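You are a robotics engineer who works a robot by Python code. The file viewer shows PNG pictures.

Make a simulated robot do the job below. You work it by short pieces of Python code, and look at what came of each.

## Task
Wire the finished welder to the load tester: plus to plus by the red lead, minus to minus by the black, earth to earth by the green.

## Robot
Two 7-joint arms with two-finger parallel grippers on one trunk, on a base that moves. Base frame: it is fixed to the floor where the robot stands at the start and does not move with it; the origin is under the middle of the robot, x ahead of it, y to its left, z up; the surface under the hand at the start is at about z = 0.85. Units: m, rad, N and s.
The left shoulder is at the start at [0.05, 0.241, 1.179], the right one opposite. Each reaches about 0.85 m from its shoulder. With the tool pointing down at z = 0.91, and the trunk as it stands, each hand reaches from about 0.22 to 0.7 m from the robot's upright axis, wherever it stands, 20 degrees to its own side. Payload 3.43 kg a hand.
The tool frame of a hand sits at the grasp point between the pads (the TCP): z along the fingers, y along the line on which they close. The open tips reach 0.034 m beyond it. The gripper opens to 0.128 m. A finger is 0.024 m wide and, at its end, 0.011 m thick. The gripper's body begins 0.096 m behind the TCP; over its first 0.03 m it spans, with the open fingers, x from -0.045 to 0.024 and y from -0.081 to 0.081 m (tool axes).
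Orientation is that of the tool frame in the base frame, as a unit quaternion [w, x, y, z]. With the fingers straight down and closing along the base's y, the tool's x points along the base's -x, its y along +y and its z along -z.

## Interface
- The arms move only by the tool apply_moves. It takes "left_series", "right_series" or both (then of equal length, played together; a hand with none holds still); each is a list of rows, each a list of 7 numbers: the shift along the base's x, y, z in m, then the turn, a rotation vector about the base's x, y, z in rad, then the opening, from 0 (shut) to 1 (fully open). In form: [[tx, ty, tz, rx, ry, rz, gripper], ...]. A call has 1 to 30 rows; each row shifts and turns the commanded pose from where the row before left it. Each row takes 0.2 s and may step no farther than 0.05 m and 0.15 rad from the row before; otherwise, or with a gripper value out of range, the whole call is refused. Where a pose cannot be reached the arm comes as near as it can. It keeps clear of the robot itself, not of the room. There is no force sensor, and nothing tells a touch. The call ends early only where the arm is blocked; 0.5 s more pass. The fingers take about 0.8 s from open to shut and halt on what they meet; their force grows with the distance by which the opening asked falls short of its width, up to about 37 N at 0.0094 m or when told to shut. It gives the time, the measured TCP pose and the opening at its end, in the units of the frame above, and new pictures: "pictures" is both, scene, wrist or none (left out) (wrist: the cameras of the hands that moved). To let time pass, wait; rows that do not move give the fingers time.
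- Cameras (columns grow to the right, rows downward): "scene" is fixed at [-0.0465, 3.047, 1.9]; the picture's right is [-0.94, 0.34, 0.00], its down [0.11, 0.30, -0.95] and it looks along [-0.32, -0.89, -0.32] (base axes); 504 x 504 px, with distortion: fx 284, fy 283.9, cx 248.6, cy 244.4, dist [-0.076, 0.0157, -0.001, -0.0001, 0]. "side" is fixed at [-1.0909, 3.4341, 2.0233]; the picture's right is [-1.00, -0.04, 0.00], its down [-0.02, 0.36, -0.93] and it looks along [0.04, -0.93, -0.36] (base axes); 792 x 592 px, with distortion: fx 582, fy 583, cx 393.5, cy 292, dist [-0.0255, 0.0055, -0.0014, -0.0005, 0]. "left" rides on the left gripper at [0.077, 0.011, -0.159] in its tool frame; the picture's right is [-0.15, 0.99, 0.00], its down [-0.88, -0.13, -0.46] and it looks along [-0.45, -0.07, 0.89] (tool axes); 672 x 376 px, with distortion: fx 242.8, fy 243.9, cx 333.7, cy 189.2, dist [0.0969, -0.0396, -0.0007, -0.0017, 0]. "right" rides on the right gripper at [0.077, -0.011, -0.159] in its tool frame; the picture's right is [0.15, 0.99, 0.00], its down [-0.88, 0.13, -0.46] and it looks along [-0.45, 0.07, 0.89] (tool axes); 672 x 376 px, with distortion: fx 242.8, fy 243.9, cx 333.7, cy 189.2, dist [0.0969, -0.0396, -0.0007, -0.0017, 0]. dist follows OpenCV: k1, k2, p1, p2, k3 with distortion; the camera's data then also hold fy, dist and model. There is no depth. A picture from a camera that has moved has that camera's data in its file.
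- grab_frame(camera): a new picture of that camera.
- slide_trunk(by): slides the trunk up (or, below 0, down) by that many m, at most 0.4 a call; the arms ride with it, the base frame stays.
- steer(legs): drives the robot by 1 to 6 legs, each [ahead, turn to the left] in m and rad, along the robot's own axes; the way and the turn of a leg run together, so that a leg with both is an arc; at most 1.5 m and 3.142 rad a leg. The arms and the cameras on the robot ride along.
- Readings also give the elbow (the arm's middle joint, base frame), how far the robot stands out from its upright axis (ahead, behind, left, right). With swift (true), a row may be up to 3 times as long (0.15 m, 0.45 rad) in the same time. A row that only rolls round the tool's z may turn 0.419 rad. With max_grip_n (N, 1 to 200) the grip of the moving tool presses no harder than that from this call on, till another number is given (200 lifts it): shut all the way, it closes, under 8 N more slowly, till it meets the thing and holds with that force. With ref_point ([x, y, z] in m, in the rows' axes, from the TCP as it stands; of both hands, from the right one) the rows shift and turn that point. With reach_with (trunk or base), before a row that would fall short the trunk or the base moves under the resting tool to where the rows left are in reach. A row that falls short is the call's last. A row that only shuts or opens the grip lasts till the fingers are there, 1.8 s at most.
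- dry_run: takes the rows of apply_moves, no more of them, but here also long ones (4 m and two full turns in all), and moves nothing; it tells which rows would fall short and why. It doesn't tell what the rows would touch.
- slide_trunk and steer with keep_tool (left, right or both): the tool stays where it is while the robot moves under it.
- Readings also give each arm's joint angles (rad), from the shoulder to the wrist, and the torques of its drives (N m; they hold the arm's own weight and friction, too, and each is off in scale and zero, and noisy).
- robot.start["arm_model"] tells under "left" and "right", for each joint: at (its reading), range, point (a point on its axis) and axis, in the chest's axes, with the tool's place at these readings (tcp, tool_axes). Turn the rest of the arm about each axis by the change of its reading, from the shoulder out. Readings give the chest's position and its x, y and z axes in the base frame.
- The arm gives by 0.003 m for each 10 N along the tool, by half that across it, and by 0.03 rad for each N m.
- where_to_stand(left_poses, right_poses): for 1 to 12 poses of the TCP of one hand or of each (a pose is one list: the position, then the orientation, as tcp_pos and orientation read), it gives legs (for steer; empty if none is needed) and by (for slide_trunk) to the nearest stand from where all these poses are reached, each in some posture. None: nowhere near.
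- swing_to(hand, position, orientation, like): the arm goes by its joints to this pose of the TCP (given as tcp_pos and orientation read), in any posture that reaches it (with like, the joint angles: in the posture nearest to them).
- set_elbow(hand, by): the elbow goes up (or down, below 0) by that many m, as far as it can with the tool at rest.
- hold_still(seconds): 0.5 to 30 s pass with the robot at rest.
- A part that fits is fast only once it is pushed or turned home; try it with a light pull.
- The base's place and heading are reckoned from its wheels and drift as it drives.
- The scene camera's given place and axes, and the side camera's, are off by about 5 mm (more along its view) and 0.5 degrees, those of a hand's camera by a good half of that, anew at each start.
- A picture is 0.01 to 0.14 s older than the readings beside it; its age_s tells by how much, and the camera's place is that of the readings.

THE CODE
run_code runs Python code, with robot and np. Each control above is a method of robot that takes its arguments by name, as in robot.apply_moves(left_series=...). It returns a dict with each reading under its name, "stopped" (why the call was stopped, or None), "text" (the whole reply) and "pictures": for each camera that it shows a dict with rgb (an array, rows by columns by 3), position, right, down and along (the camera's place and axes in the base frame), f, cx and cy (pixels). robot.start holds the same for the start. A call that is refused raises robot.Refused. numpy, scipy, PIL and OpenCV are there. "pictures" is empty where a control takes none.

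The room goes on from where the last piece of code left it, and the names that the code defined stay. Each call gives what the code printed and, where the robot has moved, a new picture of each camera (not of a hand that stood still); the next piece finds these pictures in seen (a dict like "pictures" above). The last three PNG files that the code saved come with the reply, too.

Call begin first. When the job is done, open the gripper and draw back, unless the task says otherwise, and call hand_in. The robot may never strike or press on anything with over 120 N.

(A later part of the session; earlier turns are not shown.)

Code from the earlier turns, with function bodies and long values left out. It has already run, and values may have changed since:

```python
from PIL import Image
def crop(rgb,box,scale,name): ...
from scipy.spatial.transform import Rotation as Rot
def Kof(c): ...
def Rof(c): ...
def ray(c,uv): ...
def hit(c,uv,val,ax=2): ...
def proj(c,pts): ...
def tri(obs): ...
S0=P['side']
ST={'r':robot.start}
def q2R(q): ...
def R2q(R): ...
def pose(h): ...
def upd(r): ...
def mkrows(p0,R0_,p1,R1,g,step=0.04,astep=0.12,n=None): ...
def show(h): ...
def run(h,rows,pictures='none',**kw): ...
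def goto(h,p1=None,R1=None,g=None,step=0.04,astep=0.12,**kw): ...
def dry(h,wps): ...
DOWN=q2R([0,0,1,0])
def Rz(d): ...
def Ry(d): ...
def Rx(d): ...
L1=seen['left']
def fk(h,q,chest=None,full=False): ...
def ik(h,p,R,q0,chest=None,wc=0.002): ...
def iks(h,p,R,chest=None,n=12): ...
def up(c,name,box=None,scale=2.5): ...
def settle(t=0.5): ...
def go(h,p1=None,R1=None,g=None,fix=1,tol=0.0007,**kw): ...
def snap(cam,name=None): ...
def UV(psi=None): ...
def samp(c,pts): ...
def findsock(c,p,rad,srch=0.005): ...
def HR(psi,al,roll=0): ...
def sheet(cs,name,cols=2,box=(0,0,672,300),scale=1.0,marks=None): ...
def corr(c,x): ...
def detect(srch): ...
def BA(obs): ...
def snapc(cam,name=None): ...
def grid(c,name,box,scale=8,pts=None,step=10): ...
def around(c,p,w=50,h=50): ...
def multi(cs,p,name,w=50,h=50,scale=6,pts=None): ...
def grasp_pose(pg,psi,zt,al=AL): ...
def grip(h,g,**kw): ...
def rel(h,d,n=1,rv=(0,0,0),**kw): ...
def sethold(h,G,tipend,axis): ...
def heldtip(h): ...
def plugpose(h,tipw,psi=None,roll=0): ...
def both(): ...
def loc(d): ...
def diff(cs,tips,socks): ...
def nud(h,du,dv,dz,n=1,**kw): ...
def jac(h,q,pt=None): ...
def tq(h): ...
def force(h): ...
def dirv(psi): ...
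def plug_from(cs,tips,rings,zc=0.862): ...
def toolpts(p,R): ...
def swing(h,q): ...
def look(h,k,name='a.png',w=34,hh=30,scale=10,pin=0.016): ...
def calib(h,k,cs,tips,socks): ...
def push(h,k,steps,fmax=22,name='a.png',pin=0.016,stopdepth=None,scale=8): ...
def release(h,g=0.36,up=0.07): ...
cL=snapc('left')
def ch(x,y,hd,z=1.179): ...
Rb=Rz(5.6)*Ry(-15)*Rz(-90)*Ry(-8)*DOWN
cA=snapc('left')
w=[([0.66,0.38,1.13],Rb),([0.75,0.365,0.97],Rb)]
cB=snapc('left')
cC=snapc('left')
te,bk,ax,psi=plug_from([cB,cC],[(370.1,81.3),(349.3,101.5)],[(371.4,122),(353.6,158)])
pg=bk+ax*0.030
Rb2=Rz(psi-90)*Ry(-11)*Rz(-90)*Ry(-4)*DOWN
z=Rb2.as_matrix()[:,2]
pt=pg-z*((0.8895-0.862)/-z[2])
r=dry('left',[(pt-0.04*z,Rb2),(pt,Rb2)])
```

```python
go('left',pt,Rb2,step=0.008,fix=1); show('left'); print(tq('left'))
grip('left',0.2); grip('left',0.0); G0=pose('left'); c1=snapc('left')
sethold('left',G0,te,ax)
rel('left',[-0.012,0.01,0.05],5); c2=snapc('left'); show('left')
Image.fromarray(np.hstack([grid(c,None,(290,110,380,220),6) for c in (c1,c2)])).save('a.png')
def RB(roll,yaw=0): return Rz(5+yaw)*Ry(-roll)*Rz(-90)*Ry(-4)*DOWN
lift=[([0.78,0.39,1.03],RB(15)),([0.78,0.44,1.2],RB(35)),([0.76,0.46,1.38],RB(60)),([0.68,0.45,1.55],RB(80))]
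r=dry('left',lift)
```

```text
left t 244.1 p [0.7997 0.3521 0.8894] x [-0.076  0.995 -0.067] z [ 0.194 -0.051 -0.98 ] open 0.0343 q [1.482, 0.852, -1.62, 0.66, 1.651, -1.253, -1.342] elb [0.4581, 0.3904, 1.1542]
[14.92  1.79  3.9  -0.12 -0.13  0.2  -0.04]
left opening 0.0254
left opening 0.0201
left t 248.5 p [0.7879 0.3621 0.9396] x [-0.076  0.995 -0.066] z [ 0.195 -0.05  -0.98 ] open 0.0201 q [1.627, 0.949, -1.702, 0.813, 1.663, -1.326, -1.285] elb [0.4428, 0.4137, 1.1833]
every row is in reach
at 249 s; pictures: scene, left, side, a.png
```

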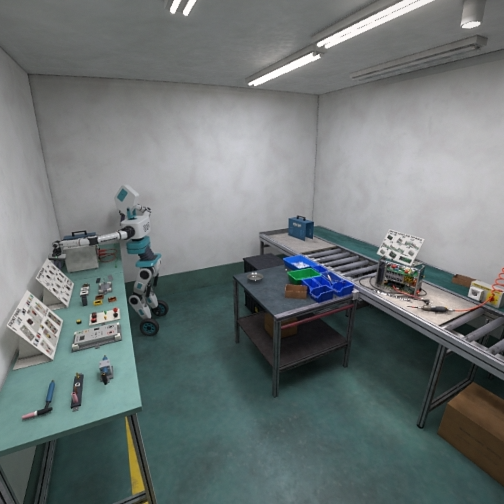

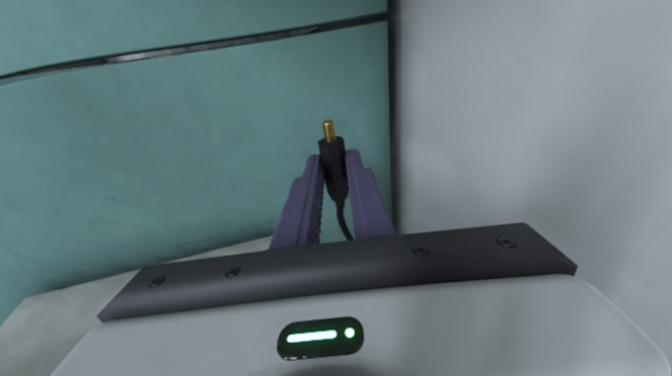

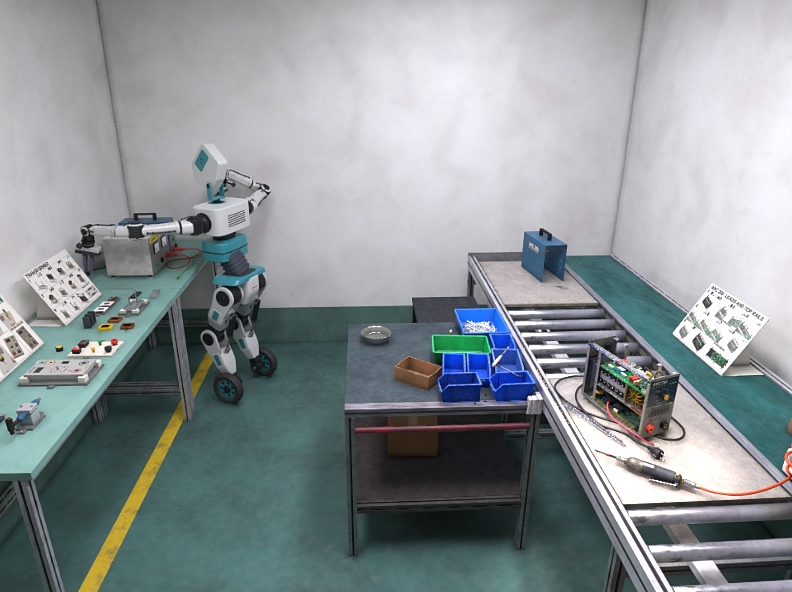

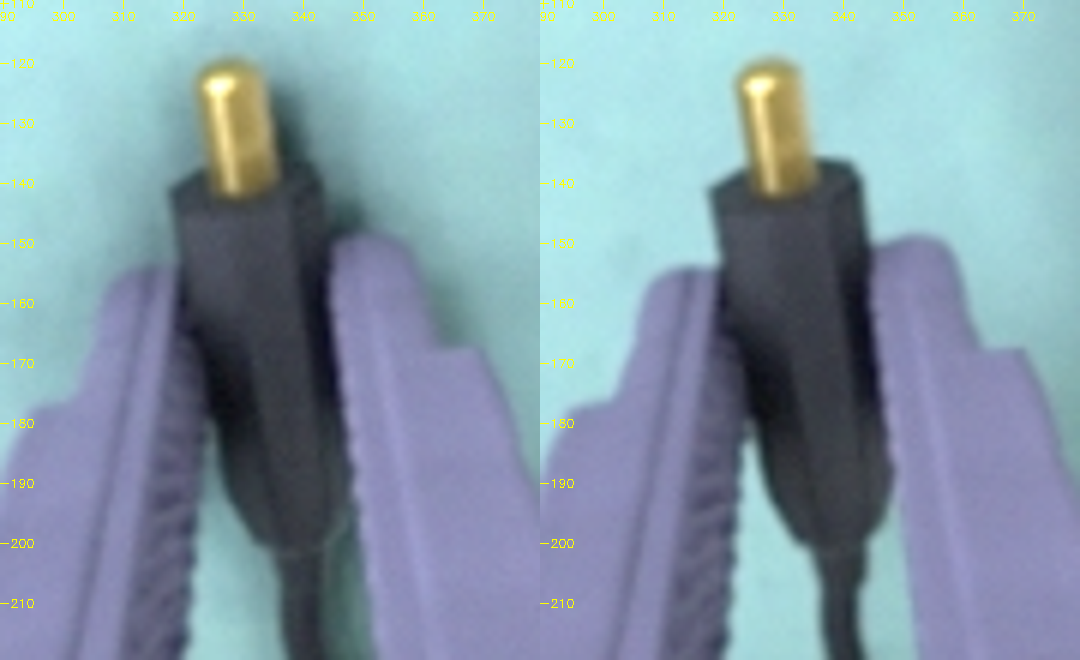

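```python
def sideim(box=(60,90,260,310),scale=3):
    c=robot.grab_frame(camera='side')['pictures']['side']; return grid(c,None,box,scale,step=20)
ims=[]
for wv in lift[:3]:
    r=go('left',*wv,step=0.02,astep=0.06,fix=0); show('left'); print(tq('left')); ims.append(sideim())
    if r.get('stopped') or np.abs(tq('left')[4:6]).max()>2.5 or ST['r']['left_opening']<0.016: break
Image.fromarray(np.hstack(ims)).save('a.png')
```

```text
left t 250.7 p [0.7807 0.3917 1.0299] x [-0.069  0.995 -0.07 ] z [ 0.264 -0.05  -0.963] open 0.0201 q [1.789, 1.045, -1.641, 0.902, 1.578, -1.459, -1.293] elb [0.4244, 0.4428, 1.21]
[13.2  -2.19  5.03  0.09 -0.25  0.32 -0.03]
left t 253.6 p [0.7797 0.4409 1.1999] x [-0.044  0.998 -0.053] z [ 0.578 -0.017 -0.816] open 0.0201 q [2.142, 1.164, -1.628, 1.037, 1.424, -1.478, -1.333] elb [0.3803, 0.478, 1.2455]
[10.84 -6.41  5.41  0.79 -0.27  0.79 -0.04]
left t 256.7 p [0.7575 0.4593 1.3806] x [-0.028  0.999 -0.034] z [ 0.868  0.007 -0.497] open 0.0201 q [2.367, 1.203, -1.496, 1.154, 1.244, -1.403, -1.349] elb [0.3573, 0.4917, 1.2745]
[ 9.1  -8.96  4.66  1.27 -0.37  1.21  0.  ]
at 257 s; pictures: scene, left, side, a.png
```

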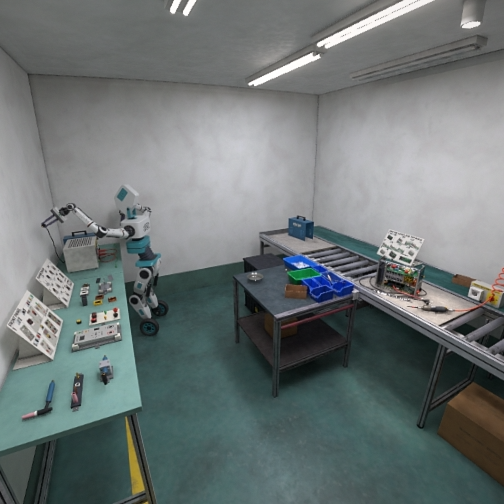

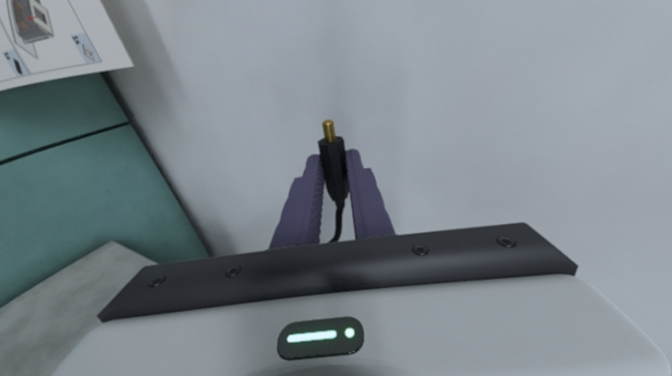

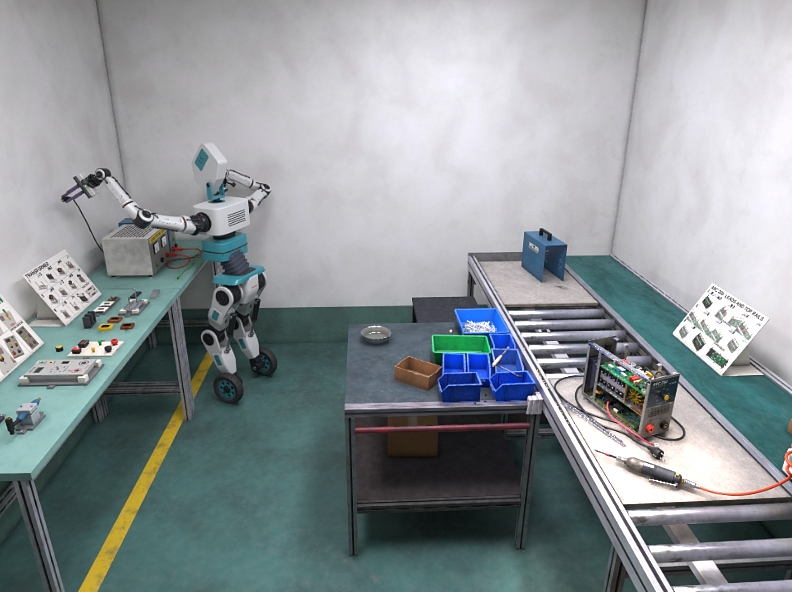

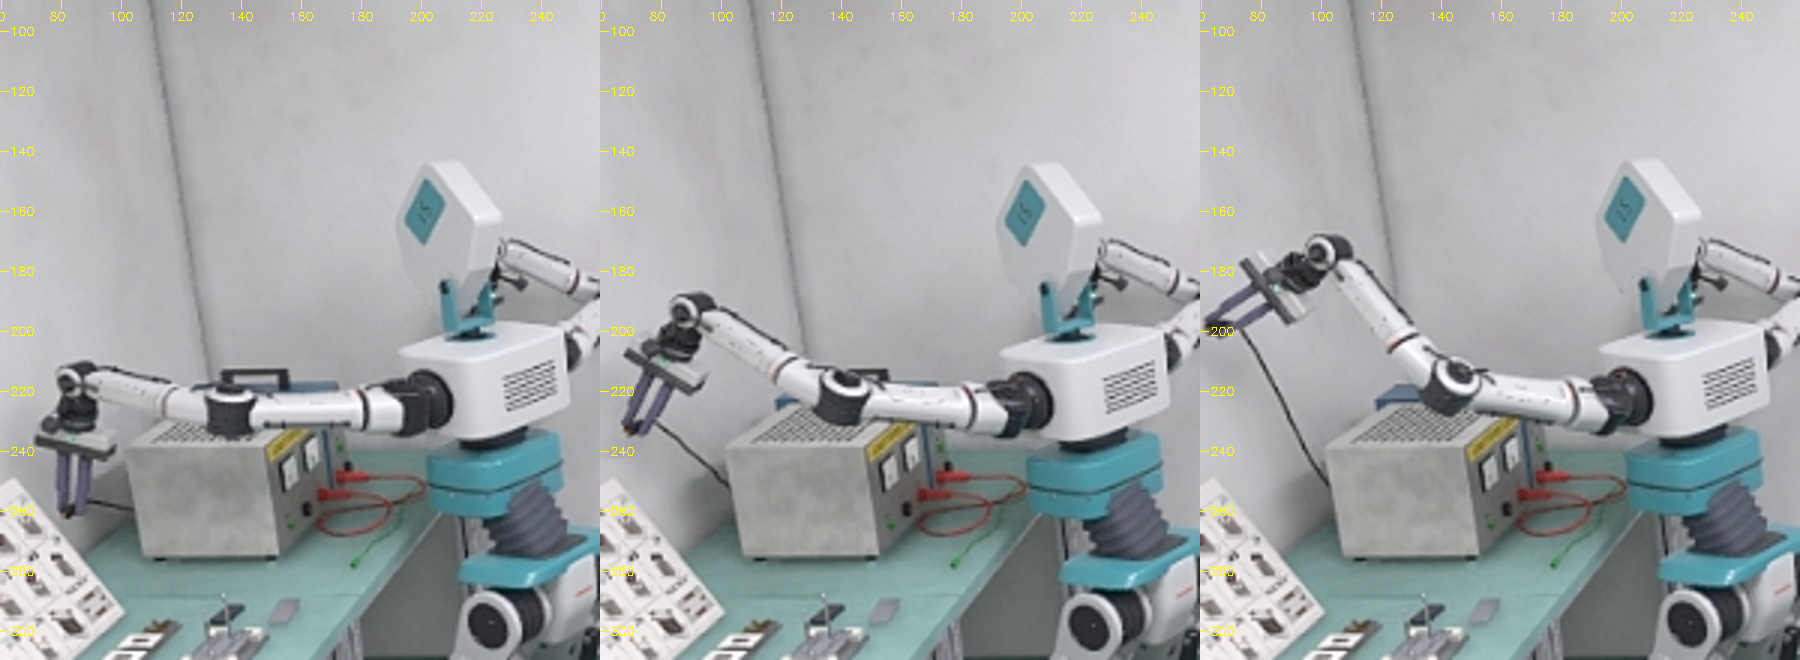

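```python
lift2=[([0.76,0.48,1.52],RB(80)),([0.73,0.48,1.63],RB(95))]
r=dry('left',lift2); ims=[]
if 'every row' in r['text']:
  for wv in lift2:
    r=go('left',*wv,step=0.015,astep=0.06,fix=0); show('left'); print(tq('left')); ims.append(sideim((40,110,220,310),4))
    if r.get('stopped') or np.abs(tq('left')[4:6]).max()>2.8 or ST['r']['left_opening']<0.016: break
  Image.fromarray(np.hstack(ims)).save('a.png')
```

```text
every row is in reach
left t 260.1 p [0.7619 0.4794 1.519 ] x [-0.013  1.    -0.013] z [ 0.984  0.011 -0.177] open 0.0201 q [2.48, 1.056, -1.429, 0.904, 1.183, -1.178, -1.518] elb [0.3618, 0.4673, 1.3126]
[ 9.12 -9.74  3.56  2.21 -0.2   1.44  0.03]
left t 262.9 p [0.7304 0.481  1.6316] x [-0.022  1.     0.005] z [0.996 0.022 0.09 ] open 0.0201 q [2.573, 0.949, -1.372, 0.78, 1.131, -1.021, -1.597] elb [0.3553, 0.4495, 1.3472]
[  8.39 -10.02   2.64   2.38  -0.09   1.52   0.05]
at 264 s; pictures: scene, left, side, a.png
```

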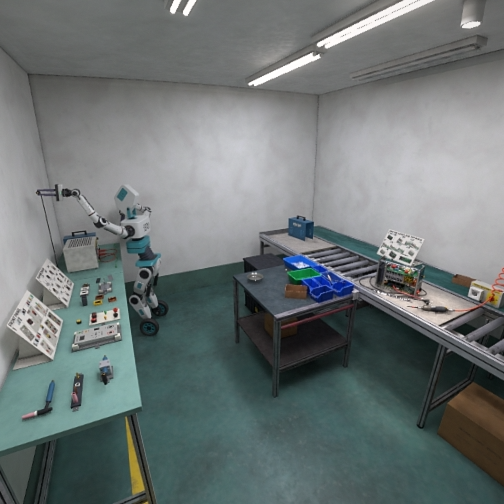

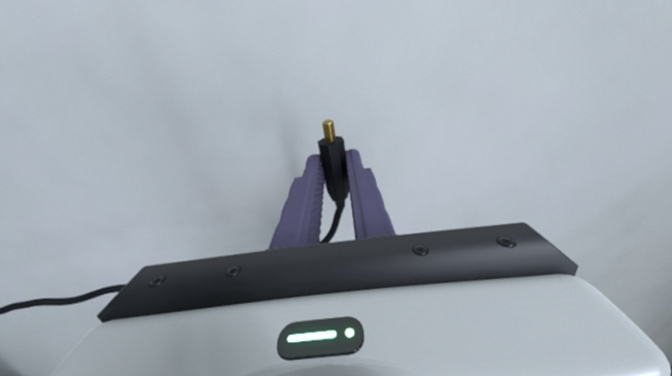

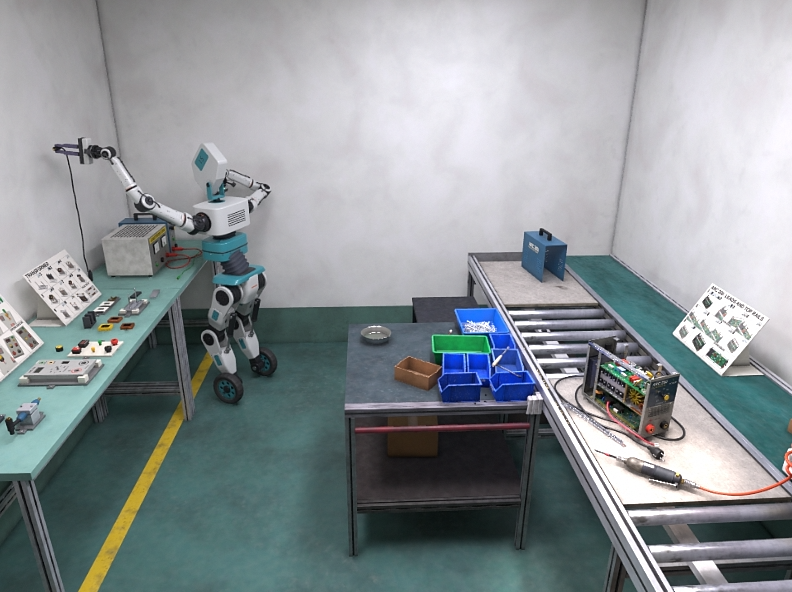

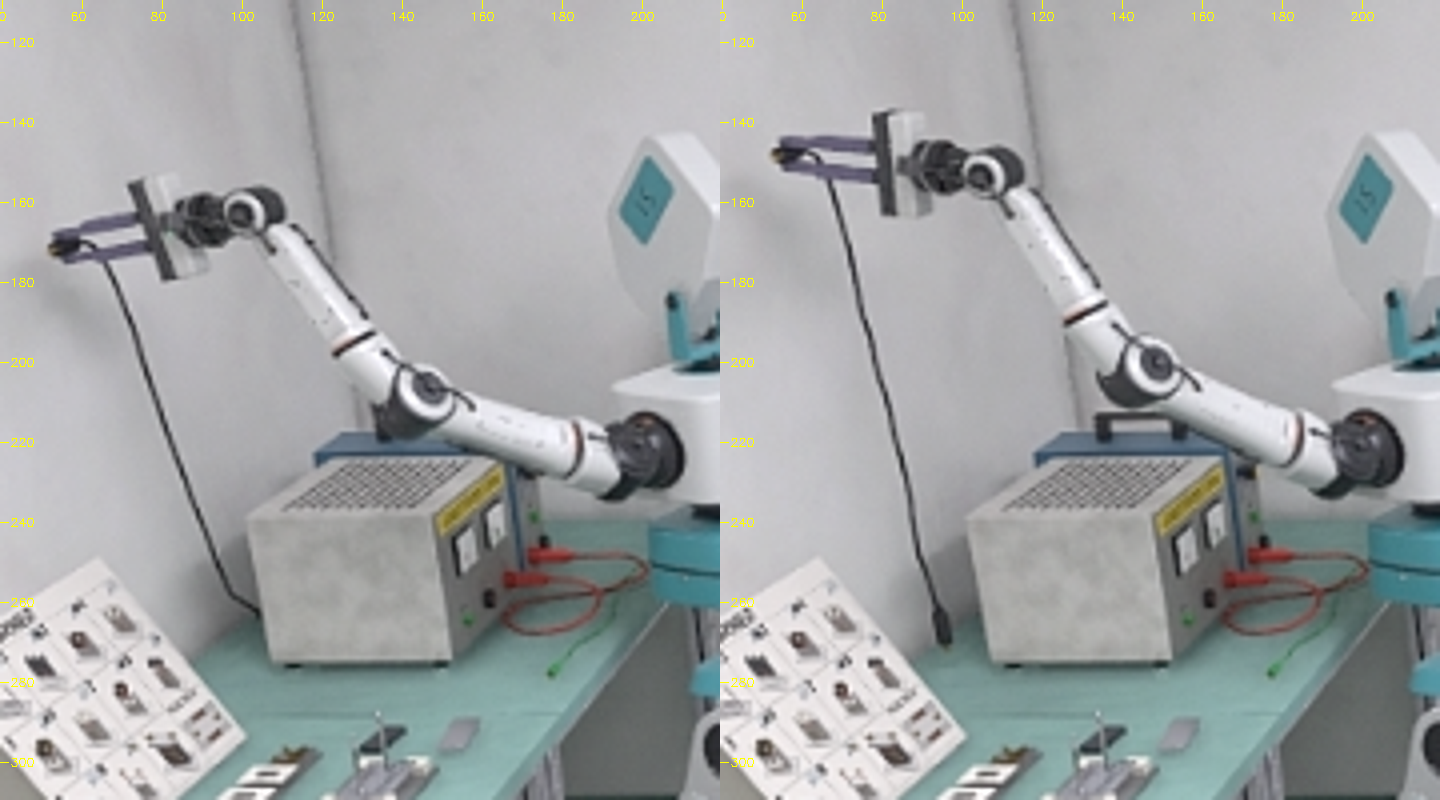

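```python
Sd=robot.grab_frame(camera='side')['pictures']['side']; Sc=robot.grab_frame(camera='scene')['pictures']['scene']
pA,aA=heldtip('left'); print('A tip',pA,aA, proj(Sd,pA))
print([hit(Sd,(91.5,282),y,1) for y in (0.3,0.35,0.4)])
def AE(az,el,roll=90):
    # tool z at azimuth/elevation; roll 0: tool x to the left, 90: tool x up
    B=Rot.from_matrix(np.array([[0,0,1.],[1,0,0],[0,1,0]]))
    return Rz(az)*Ry(-el)*Rx(roll)*B
print((AE(1,5,0)*pose('left')[1].inv()).magnitude())
car=[([0.62,0.43,1.73],AE(0,20,45)),([0.45,0.34,1.78],AE(-20,30)),([0.41,0.1,1.78],AE(-45,28)),([0.41,-0.15,1.76],AE(-60,28)),([0.43,-0.29,1.71],AE(-68,28))]
r=dry('left',car)
for p,R in car[1:]: iks('left',p,R,n=5); print()
```

```text
A tip [0.754  0.5208 1.6342] [-0.0893  0.996   0.0061] [[ 54.8404 152.4322]]
[array([0.8289, 0.3   , 0.8546]), array([0.7982, 0.35  , 0.8732]), array([0.7676, 0.4   , 0.8919])]
0.007475591443563659
every row is in reach
left [ 2.55  0.    0.6   1.28 -0.25 -1.66  2.57] margin 0.35 elbow [0.33  0.215 1.445]
left [ 2.59  0.82 -0.7   1.28 -2.18  1.35  0.22] margin 0.37 elbow [0.347 0.427 1.375]
left [ 2.63  0.84 -0.78  1.28  1.   -1.32 -2.9 ] margin 0.10 elbow [0.34  0.435 1.374]

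left [ 2.51  0.54 -0.76  1.36 -2.1   1.19  0.62] margin 0.46 elbow [0.368 0.347 1.406]
left [ 2.51  0.54 -0.76  1.37  1.04 -1.19 -2.52] margin 0.46 elbow [0.368 0.347 1.406]

left [ 2.48  0.16 -1.08  1.11 -2.21  0.74  0.93] margin 0.49 elbow [0.359 0.226 1.427]
left [ 2.46  0.15 -1.03  1.12  0.91 -0.76 -2.24] margin 0.51 elbow [0.363 0.221 1.424]

left [ 2.44 -0.12 -1.33  0.8   0.91 -0.36 -2.04] margin 0.29 elbow [0.34  0.141 1.415]
left [ 2.43 -0.12 -1.31  0.8  -2.24  0.37  1.08] margin 0.28 elbow [0.341 0.14  1.413]
at 270 s; pictures: scene, side
```

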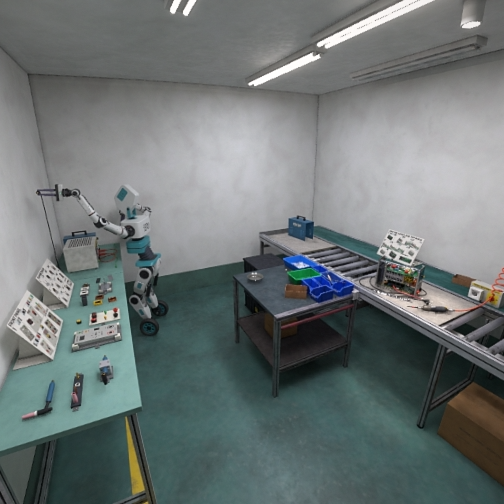

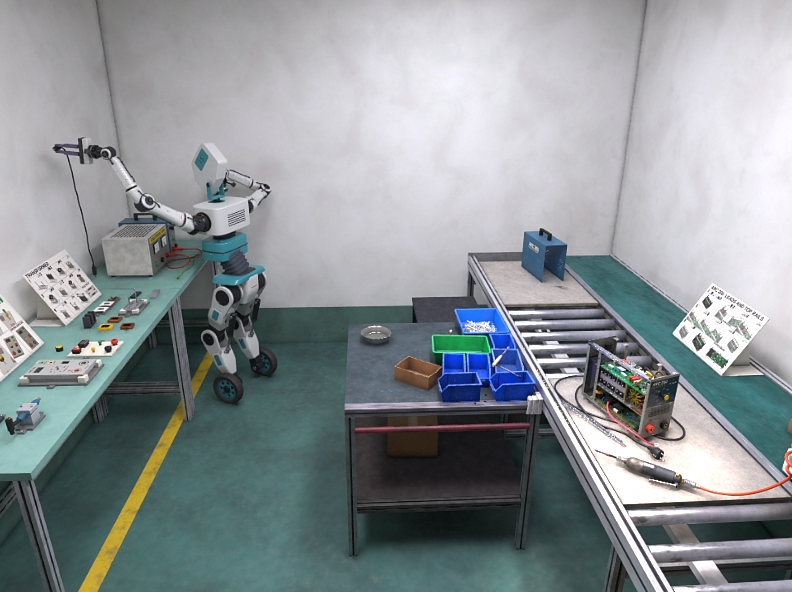

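```python
car=[([0.62,0.44,1.73],AE(0,20,45)),([0.43,0.37,1.79],AE(-20,30)),([0.37,0.22,1.80],AE(-35,30)),([0.37,0.05,1.79],AE(-48,28)),([0.385,-0.15,1.77],AE(-60,28)),([0.41,-0.29,1.735],AE(-68,28))]
r=dry('left',car); ims=[]
if 'every row' in r['text']:
  for wv in car[:3]:
    r=go('left',*wv,step=0.012,astep=0.05,fix=0); show('left'); ims.append(sideim((60,90,260,310),3))
    if r.get('stopped') or ST['r']['left_opening']<0.016: break
  Image.fromarray(np.hstack(ims)).save('a.png')
  snapc('right')
```

```text
every row is in reach
left t 279.4 p [0.6206 0.4391 1.7295] x [-0.235  0.708  0.666] z [ 0.941 -0.006  0.339] open 0.0201 q [2.709, 0.951, -1.319, 1.009, 1.023, -1.037, -2.224] elb [0.3313, 0.4553, 1.3588]
left t 285.3 p [0.4286 0.3714 1.7909] x [-0.473  0.174  0.864] z [ 0.813 -0.291  0.504] open 0.0201 q [2.824, 0.89, -0.986, 1.175, 1.154, -1.272, -2.944] elb [0.3063, 0.4541, 1.379]
left t 290.0 p [0.37   0.22   1.8015] x [-0.406  0.291  0.866] z [ 0.707 -0.501  0.5  ] open 0.0201 q [2.786, 0.716, -0.942, 1.288, 1.194, -1.269, -2.634] elb [0.3136, 0.4117, 1.4121]
at 290 s; pictures: scene, left, side, a.png
```

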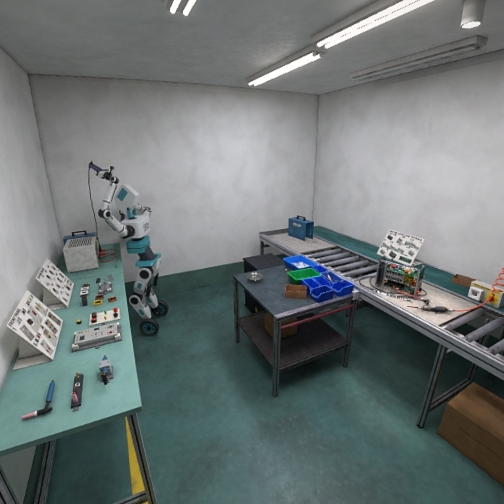

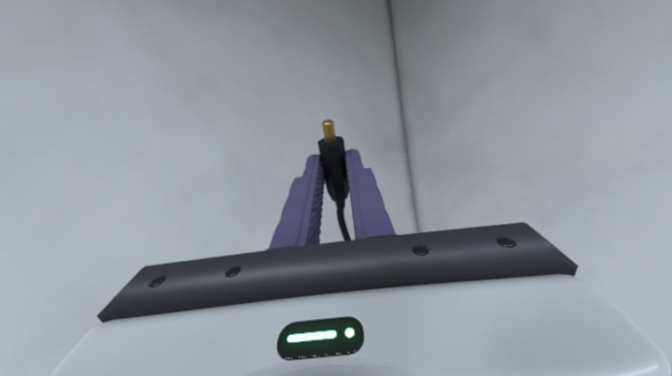

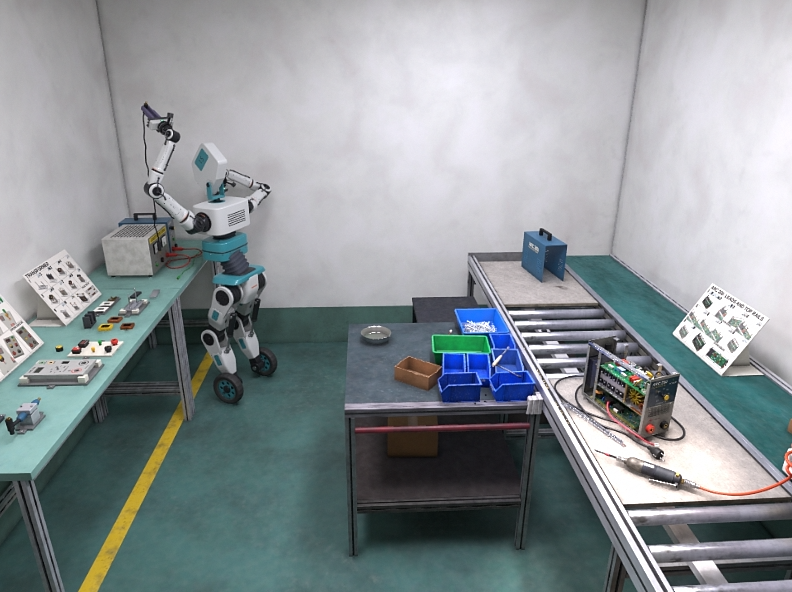

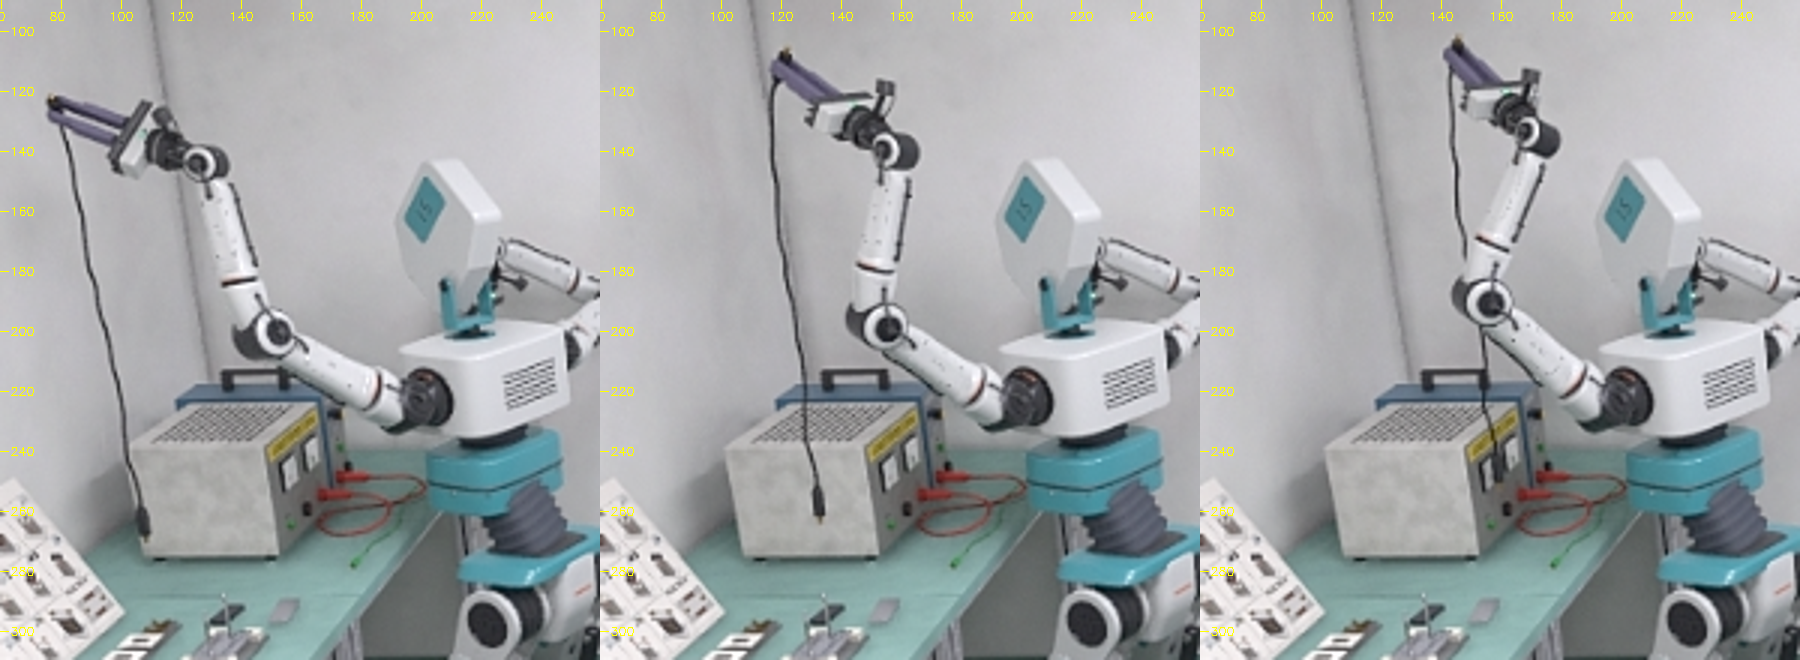

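```python
ims=[]
for wv in car[3:]:
    r=go('left',*wv,step=0.012,astep=0.05,fix=0); show('left'); ims.append(sideim((100,90,260,290),3))
    if r.get('stopped') or ST['r']['left_opening']<0.016: break
settle(3)
Image.fromarray(np.hstack(ims)).save('a.png')
cR=snapc('right'); up(cR,'b.png',scale=2)
```

```text
left t 294.8 p [0.3707 0.0493 1.7881] x [-0.318  0.345  0.883] z [ 0.592 -0.655  0.47 ] open 0.0201 q [2.655, 0.497, -0.97, 1.328, 1.119, -1.101, -2.381] elb [0.3372, 0.3415, 1.434]
left t 299.9 p [ 0.382  -0.1485  1.7687] x [-0.235  0.403  0.884] z [ 0.441 -0.766  0.467] open 0.0201 q [2.519, 0.136, -1.042, 1.108, 0.944, -0.792, -2.222] elb [0.3476, 0.2216, 1.4343]
left t 304.7 p [ 0.413  -0.2909  1.7377] x [-0.18   0.437  0.881] z [ 0.329 -0.817  0.473] open 0.0201 q [2.429, -0.218, -1.068, 0.648, 0.967, -0.438, -2.356] elb [0.3243, 0.1124, 1.4096]
at 309 s; pictures: scene, left, side, a.png, b.png
```

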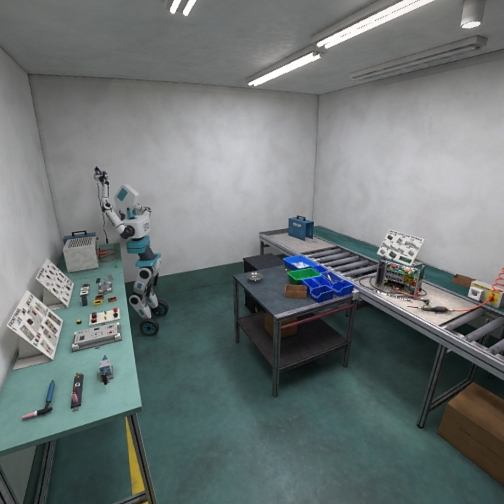

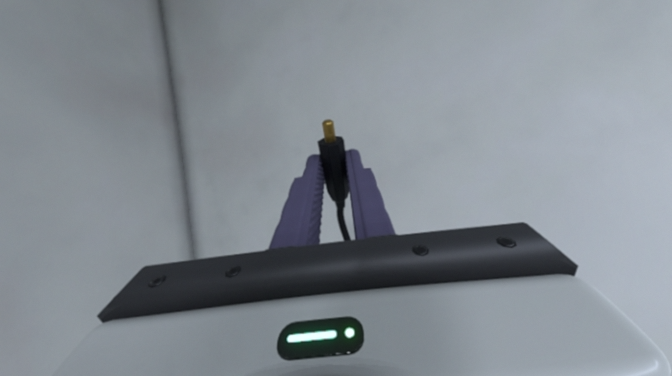

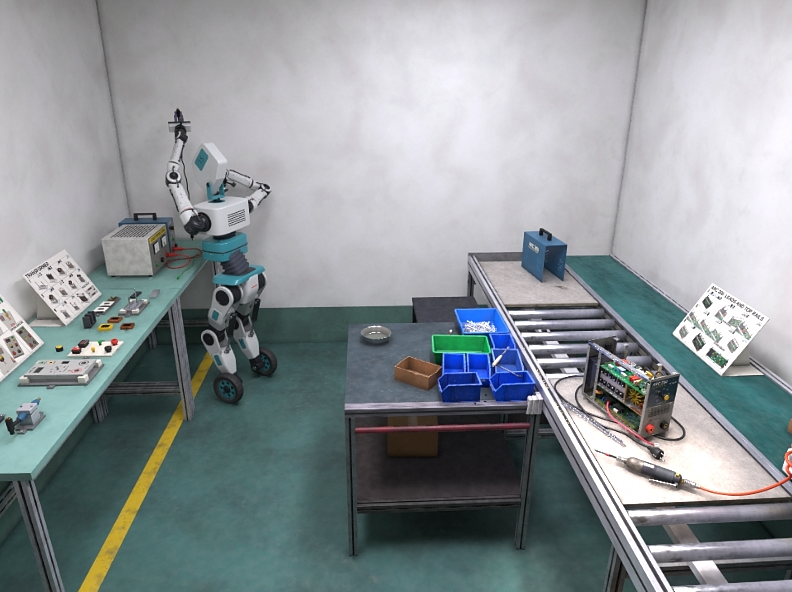

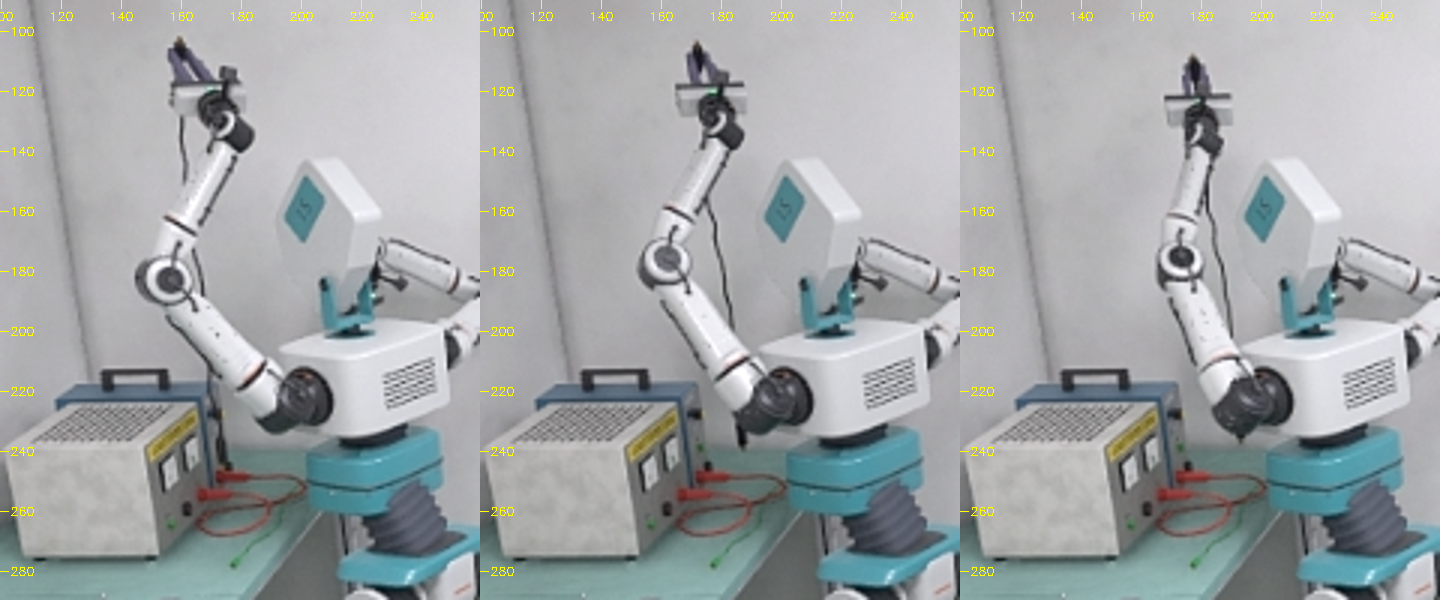

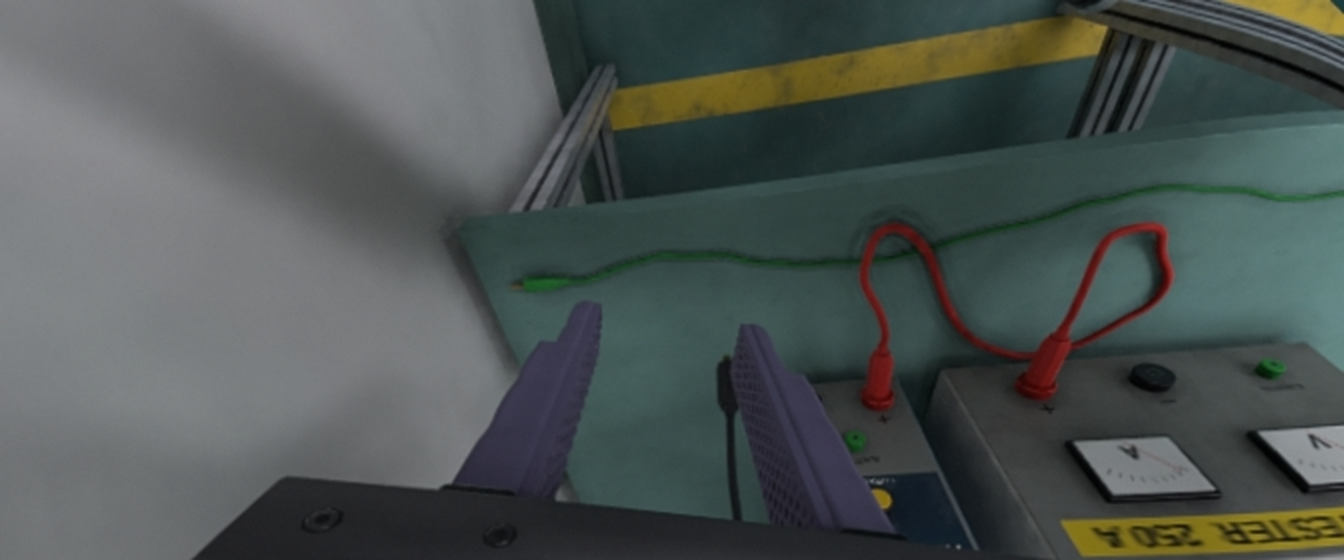

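```python
print(tri([(cR,(363,178)),(Sd,(193,236.5))]),[hit(cR,(363,178),z) for z in (0.93,0.95,0.97)])
s1=[([0.425,-0.325,1.67],AE(-68,24,88)),([0.425,-0.315,1.64],AE(-66,22,85)),([0.42,-0.21,1.60],AE(-58,10,75)),([0.41,-0.12,1.52],AE(-48,-10,60))]
r=dry('left',s1); ims=[]
if 'every row' in r['text']:
  for wv in s1:
    r=go('left',*wv,step=0.012,astep=0.05,fix=0); show('left'); c=snapc('right'); ims.append(grid(c,None,(240,80,500,270),3,step=20))
    if r.get('stopped') or ST['r']['left_opening']<0.016: break
  while len(ims)%2: ims.append(ims[0]*0)
  Image.fromarray(np.vstack([np.hstack(ims[i:i+2]) for i in range(0,len(ims),2)])).save('a.png')
```

```text
(array([ 0.427 , -0.336 ,  0.9509]), [array([1.1, 7.9]), array([1.8, 1.3])]) [array([ 0.4258, -0.3367,  0.93  ]), array([ 0.4091, -0.3387,  0.95  ]), array([ 0.3924, -0.3406,  0.97  ])]
every row is in reach
left t 311.9 p [ 0.423  -0.3246  1.6692] x [-0.119  0.39   0.913] z [ 0.343 -0.847  0.407] open 0.02 q [2.299, -0.194, -1.098, 0.843, 0.757, -0.497, -2.126] elb [0.354, 0.1074, 1.3828]
left t 314.0 p [ 0.4254 -0.3155  1.6394] x [-0.068  0.375  0.925] z [ 0.377 -0.849  0.372] open 0.02 q [2.239, -0.126, -1.091, 1.03, 0.66, -0.621, -1.993] elb [0.3805, 0.1241, 1.376]
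left t 317.2 p [ 0.4214 -0.2081  1.6003] x [0.132 0.28  0.951] z [ 0.517 -0.838  0.175] open 0.02 q [2.265, 0.159, -1.033, 1.461, 0.888, -1.054, -1.876] elb [0.4041, 0.2111, 1.383]
left t 320.3 p [ 0.4086 -0.1209  1.5204] x [0.468 0.222 0.855] z [ 0.665 -0.727 -0.174] open 0.02 q [2.32, 0.274, -0.953, 1.653, 1.182, -1.546, -1.613] elb [0.4016, 0.2473, 1.3925]
at 320 s; pictures: scene, left, side, a.png
```

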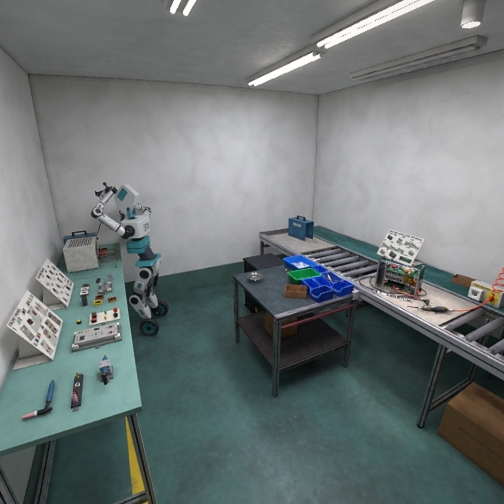

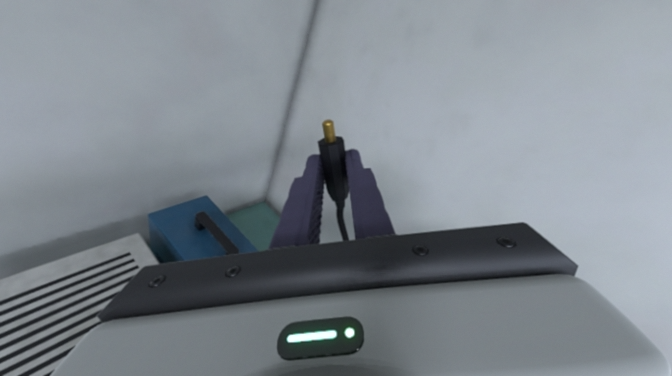

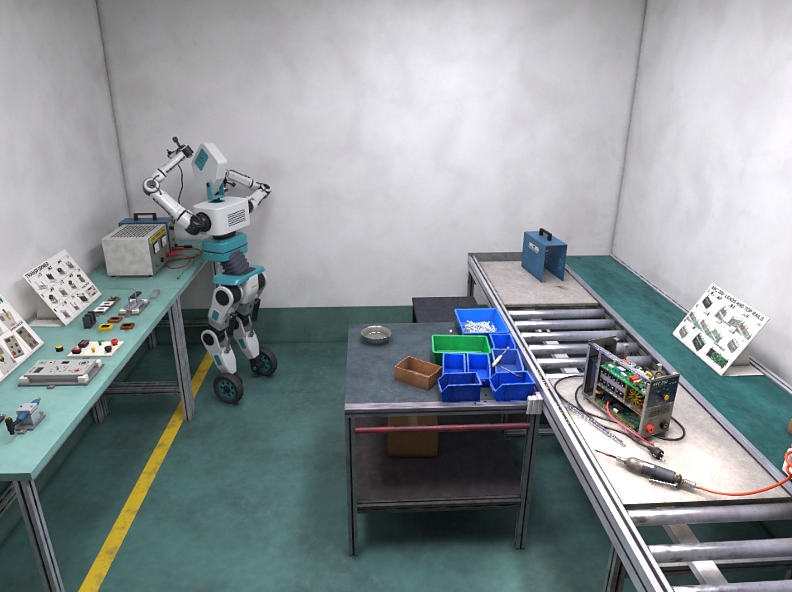

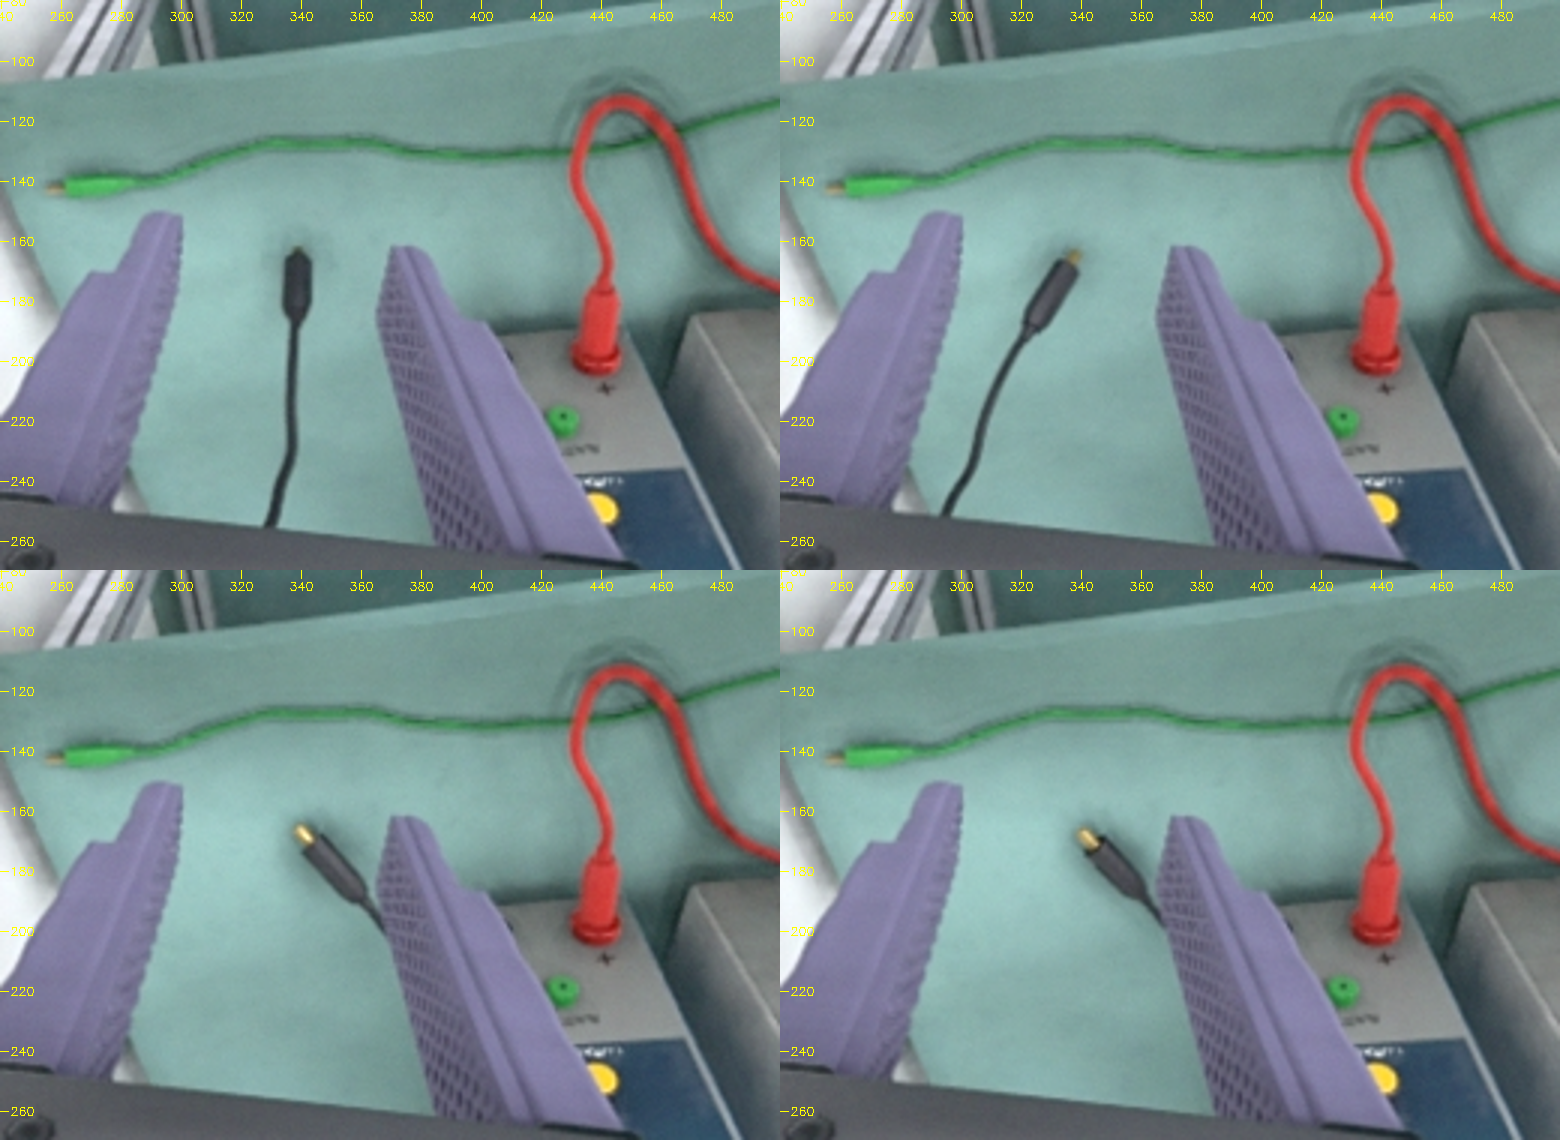

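```python
grip('right',1.0); c=snapc('right'); grid(c,'a.png',(260,100,520,290),5,step=20)
print(hit(c,(339,167),0.862),hit(c,(361,189),0.862))
Image.fromarray(sideim((130,130,230,280),7)).save('b.png')
```

```text
right opening 0.1279
[ 0.4506 -0.3831  0.862 ] [ 0.5154 -0.3333  0.862 ]
at 322 s; pictures: scene, right, side, a.png, b.png
```

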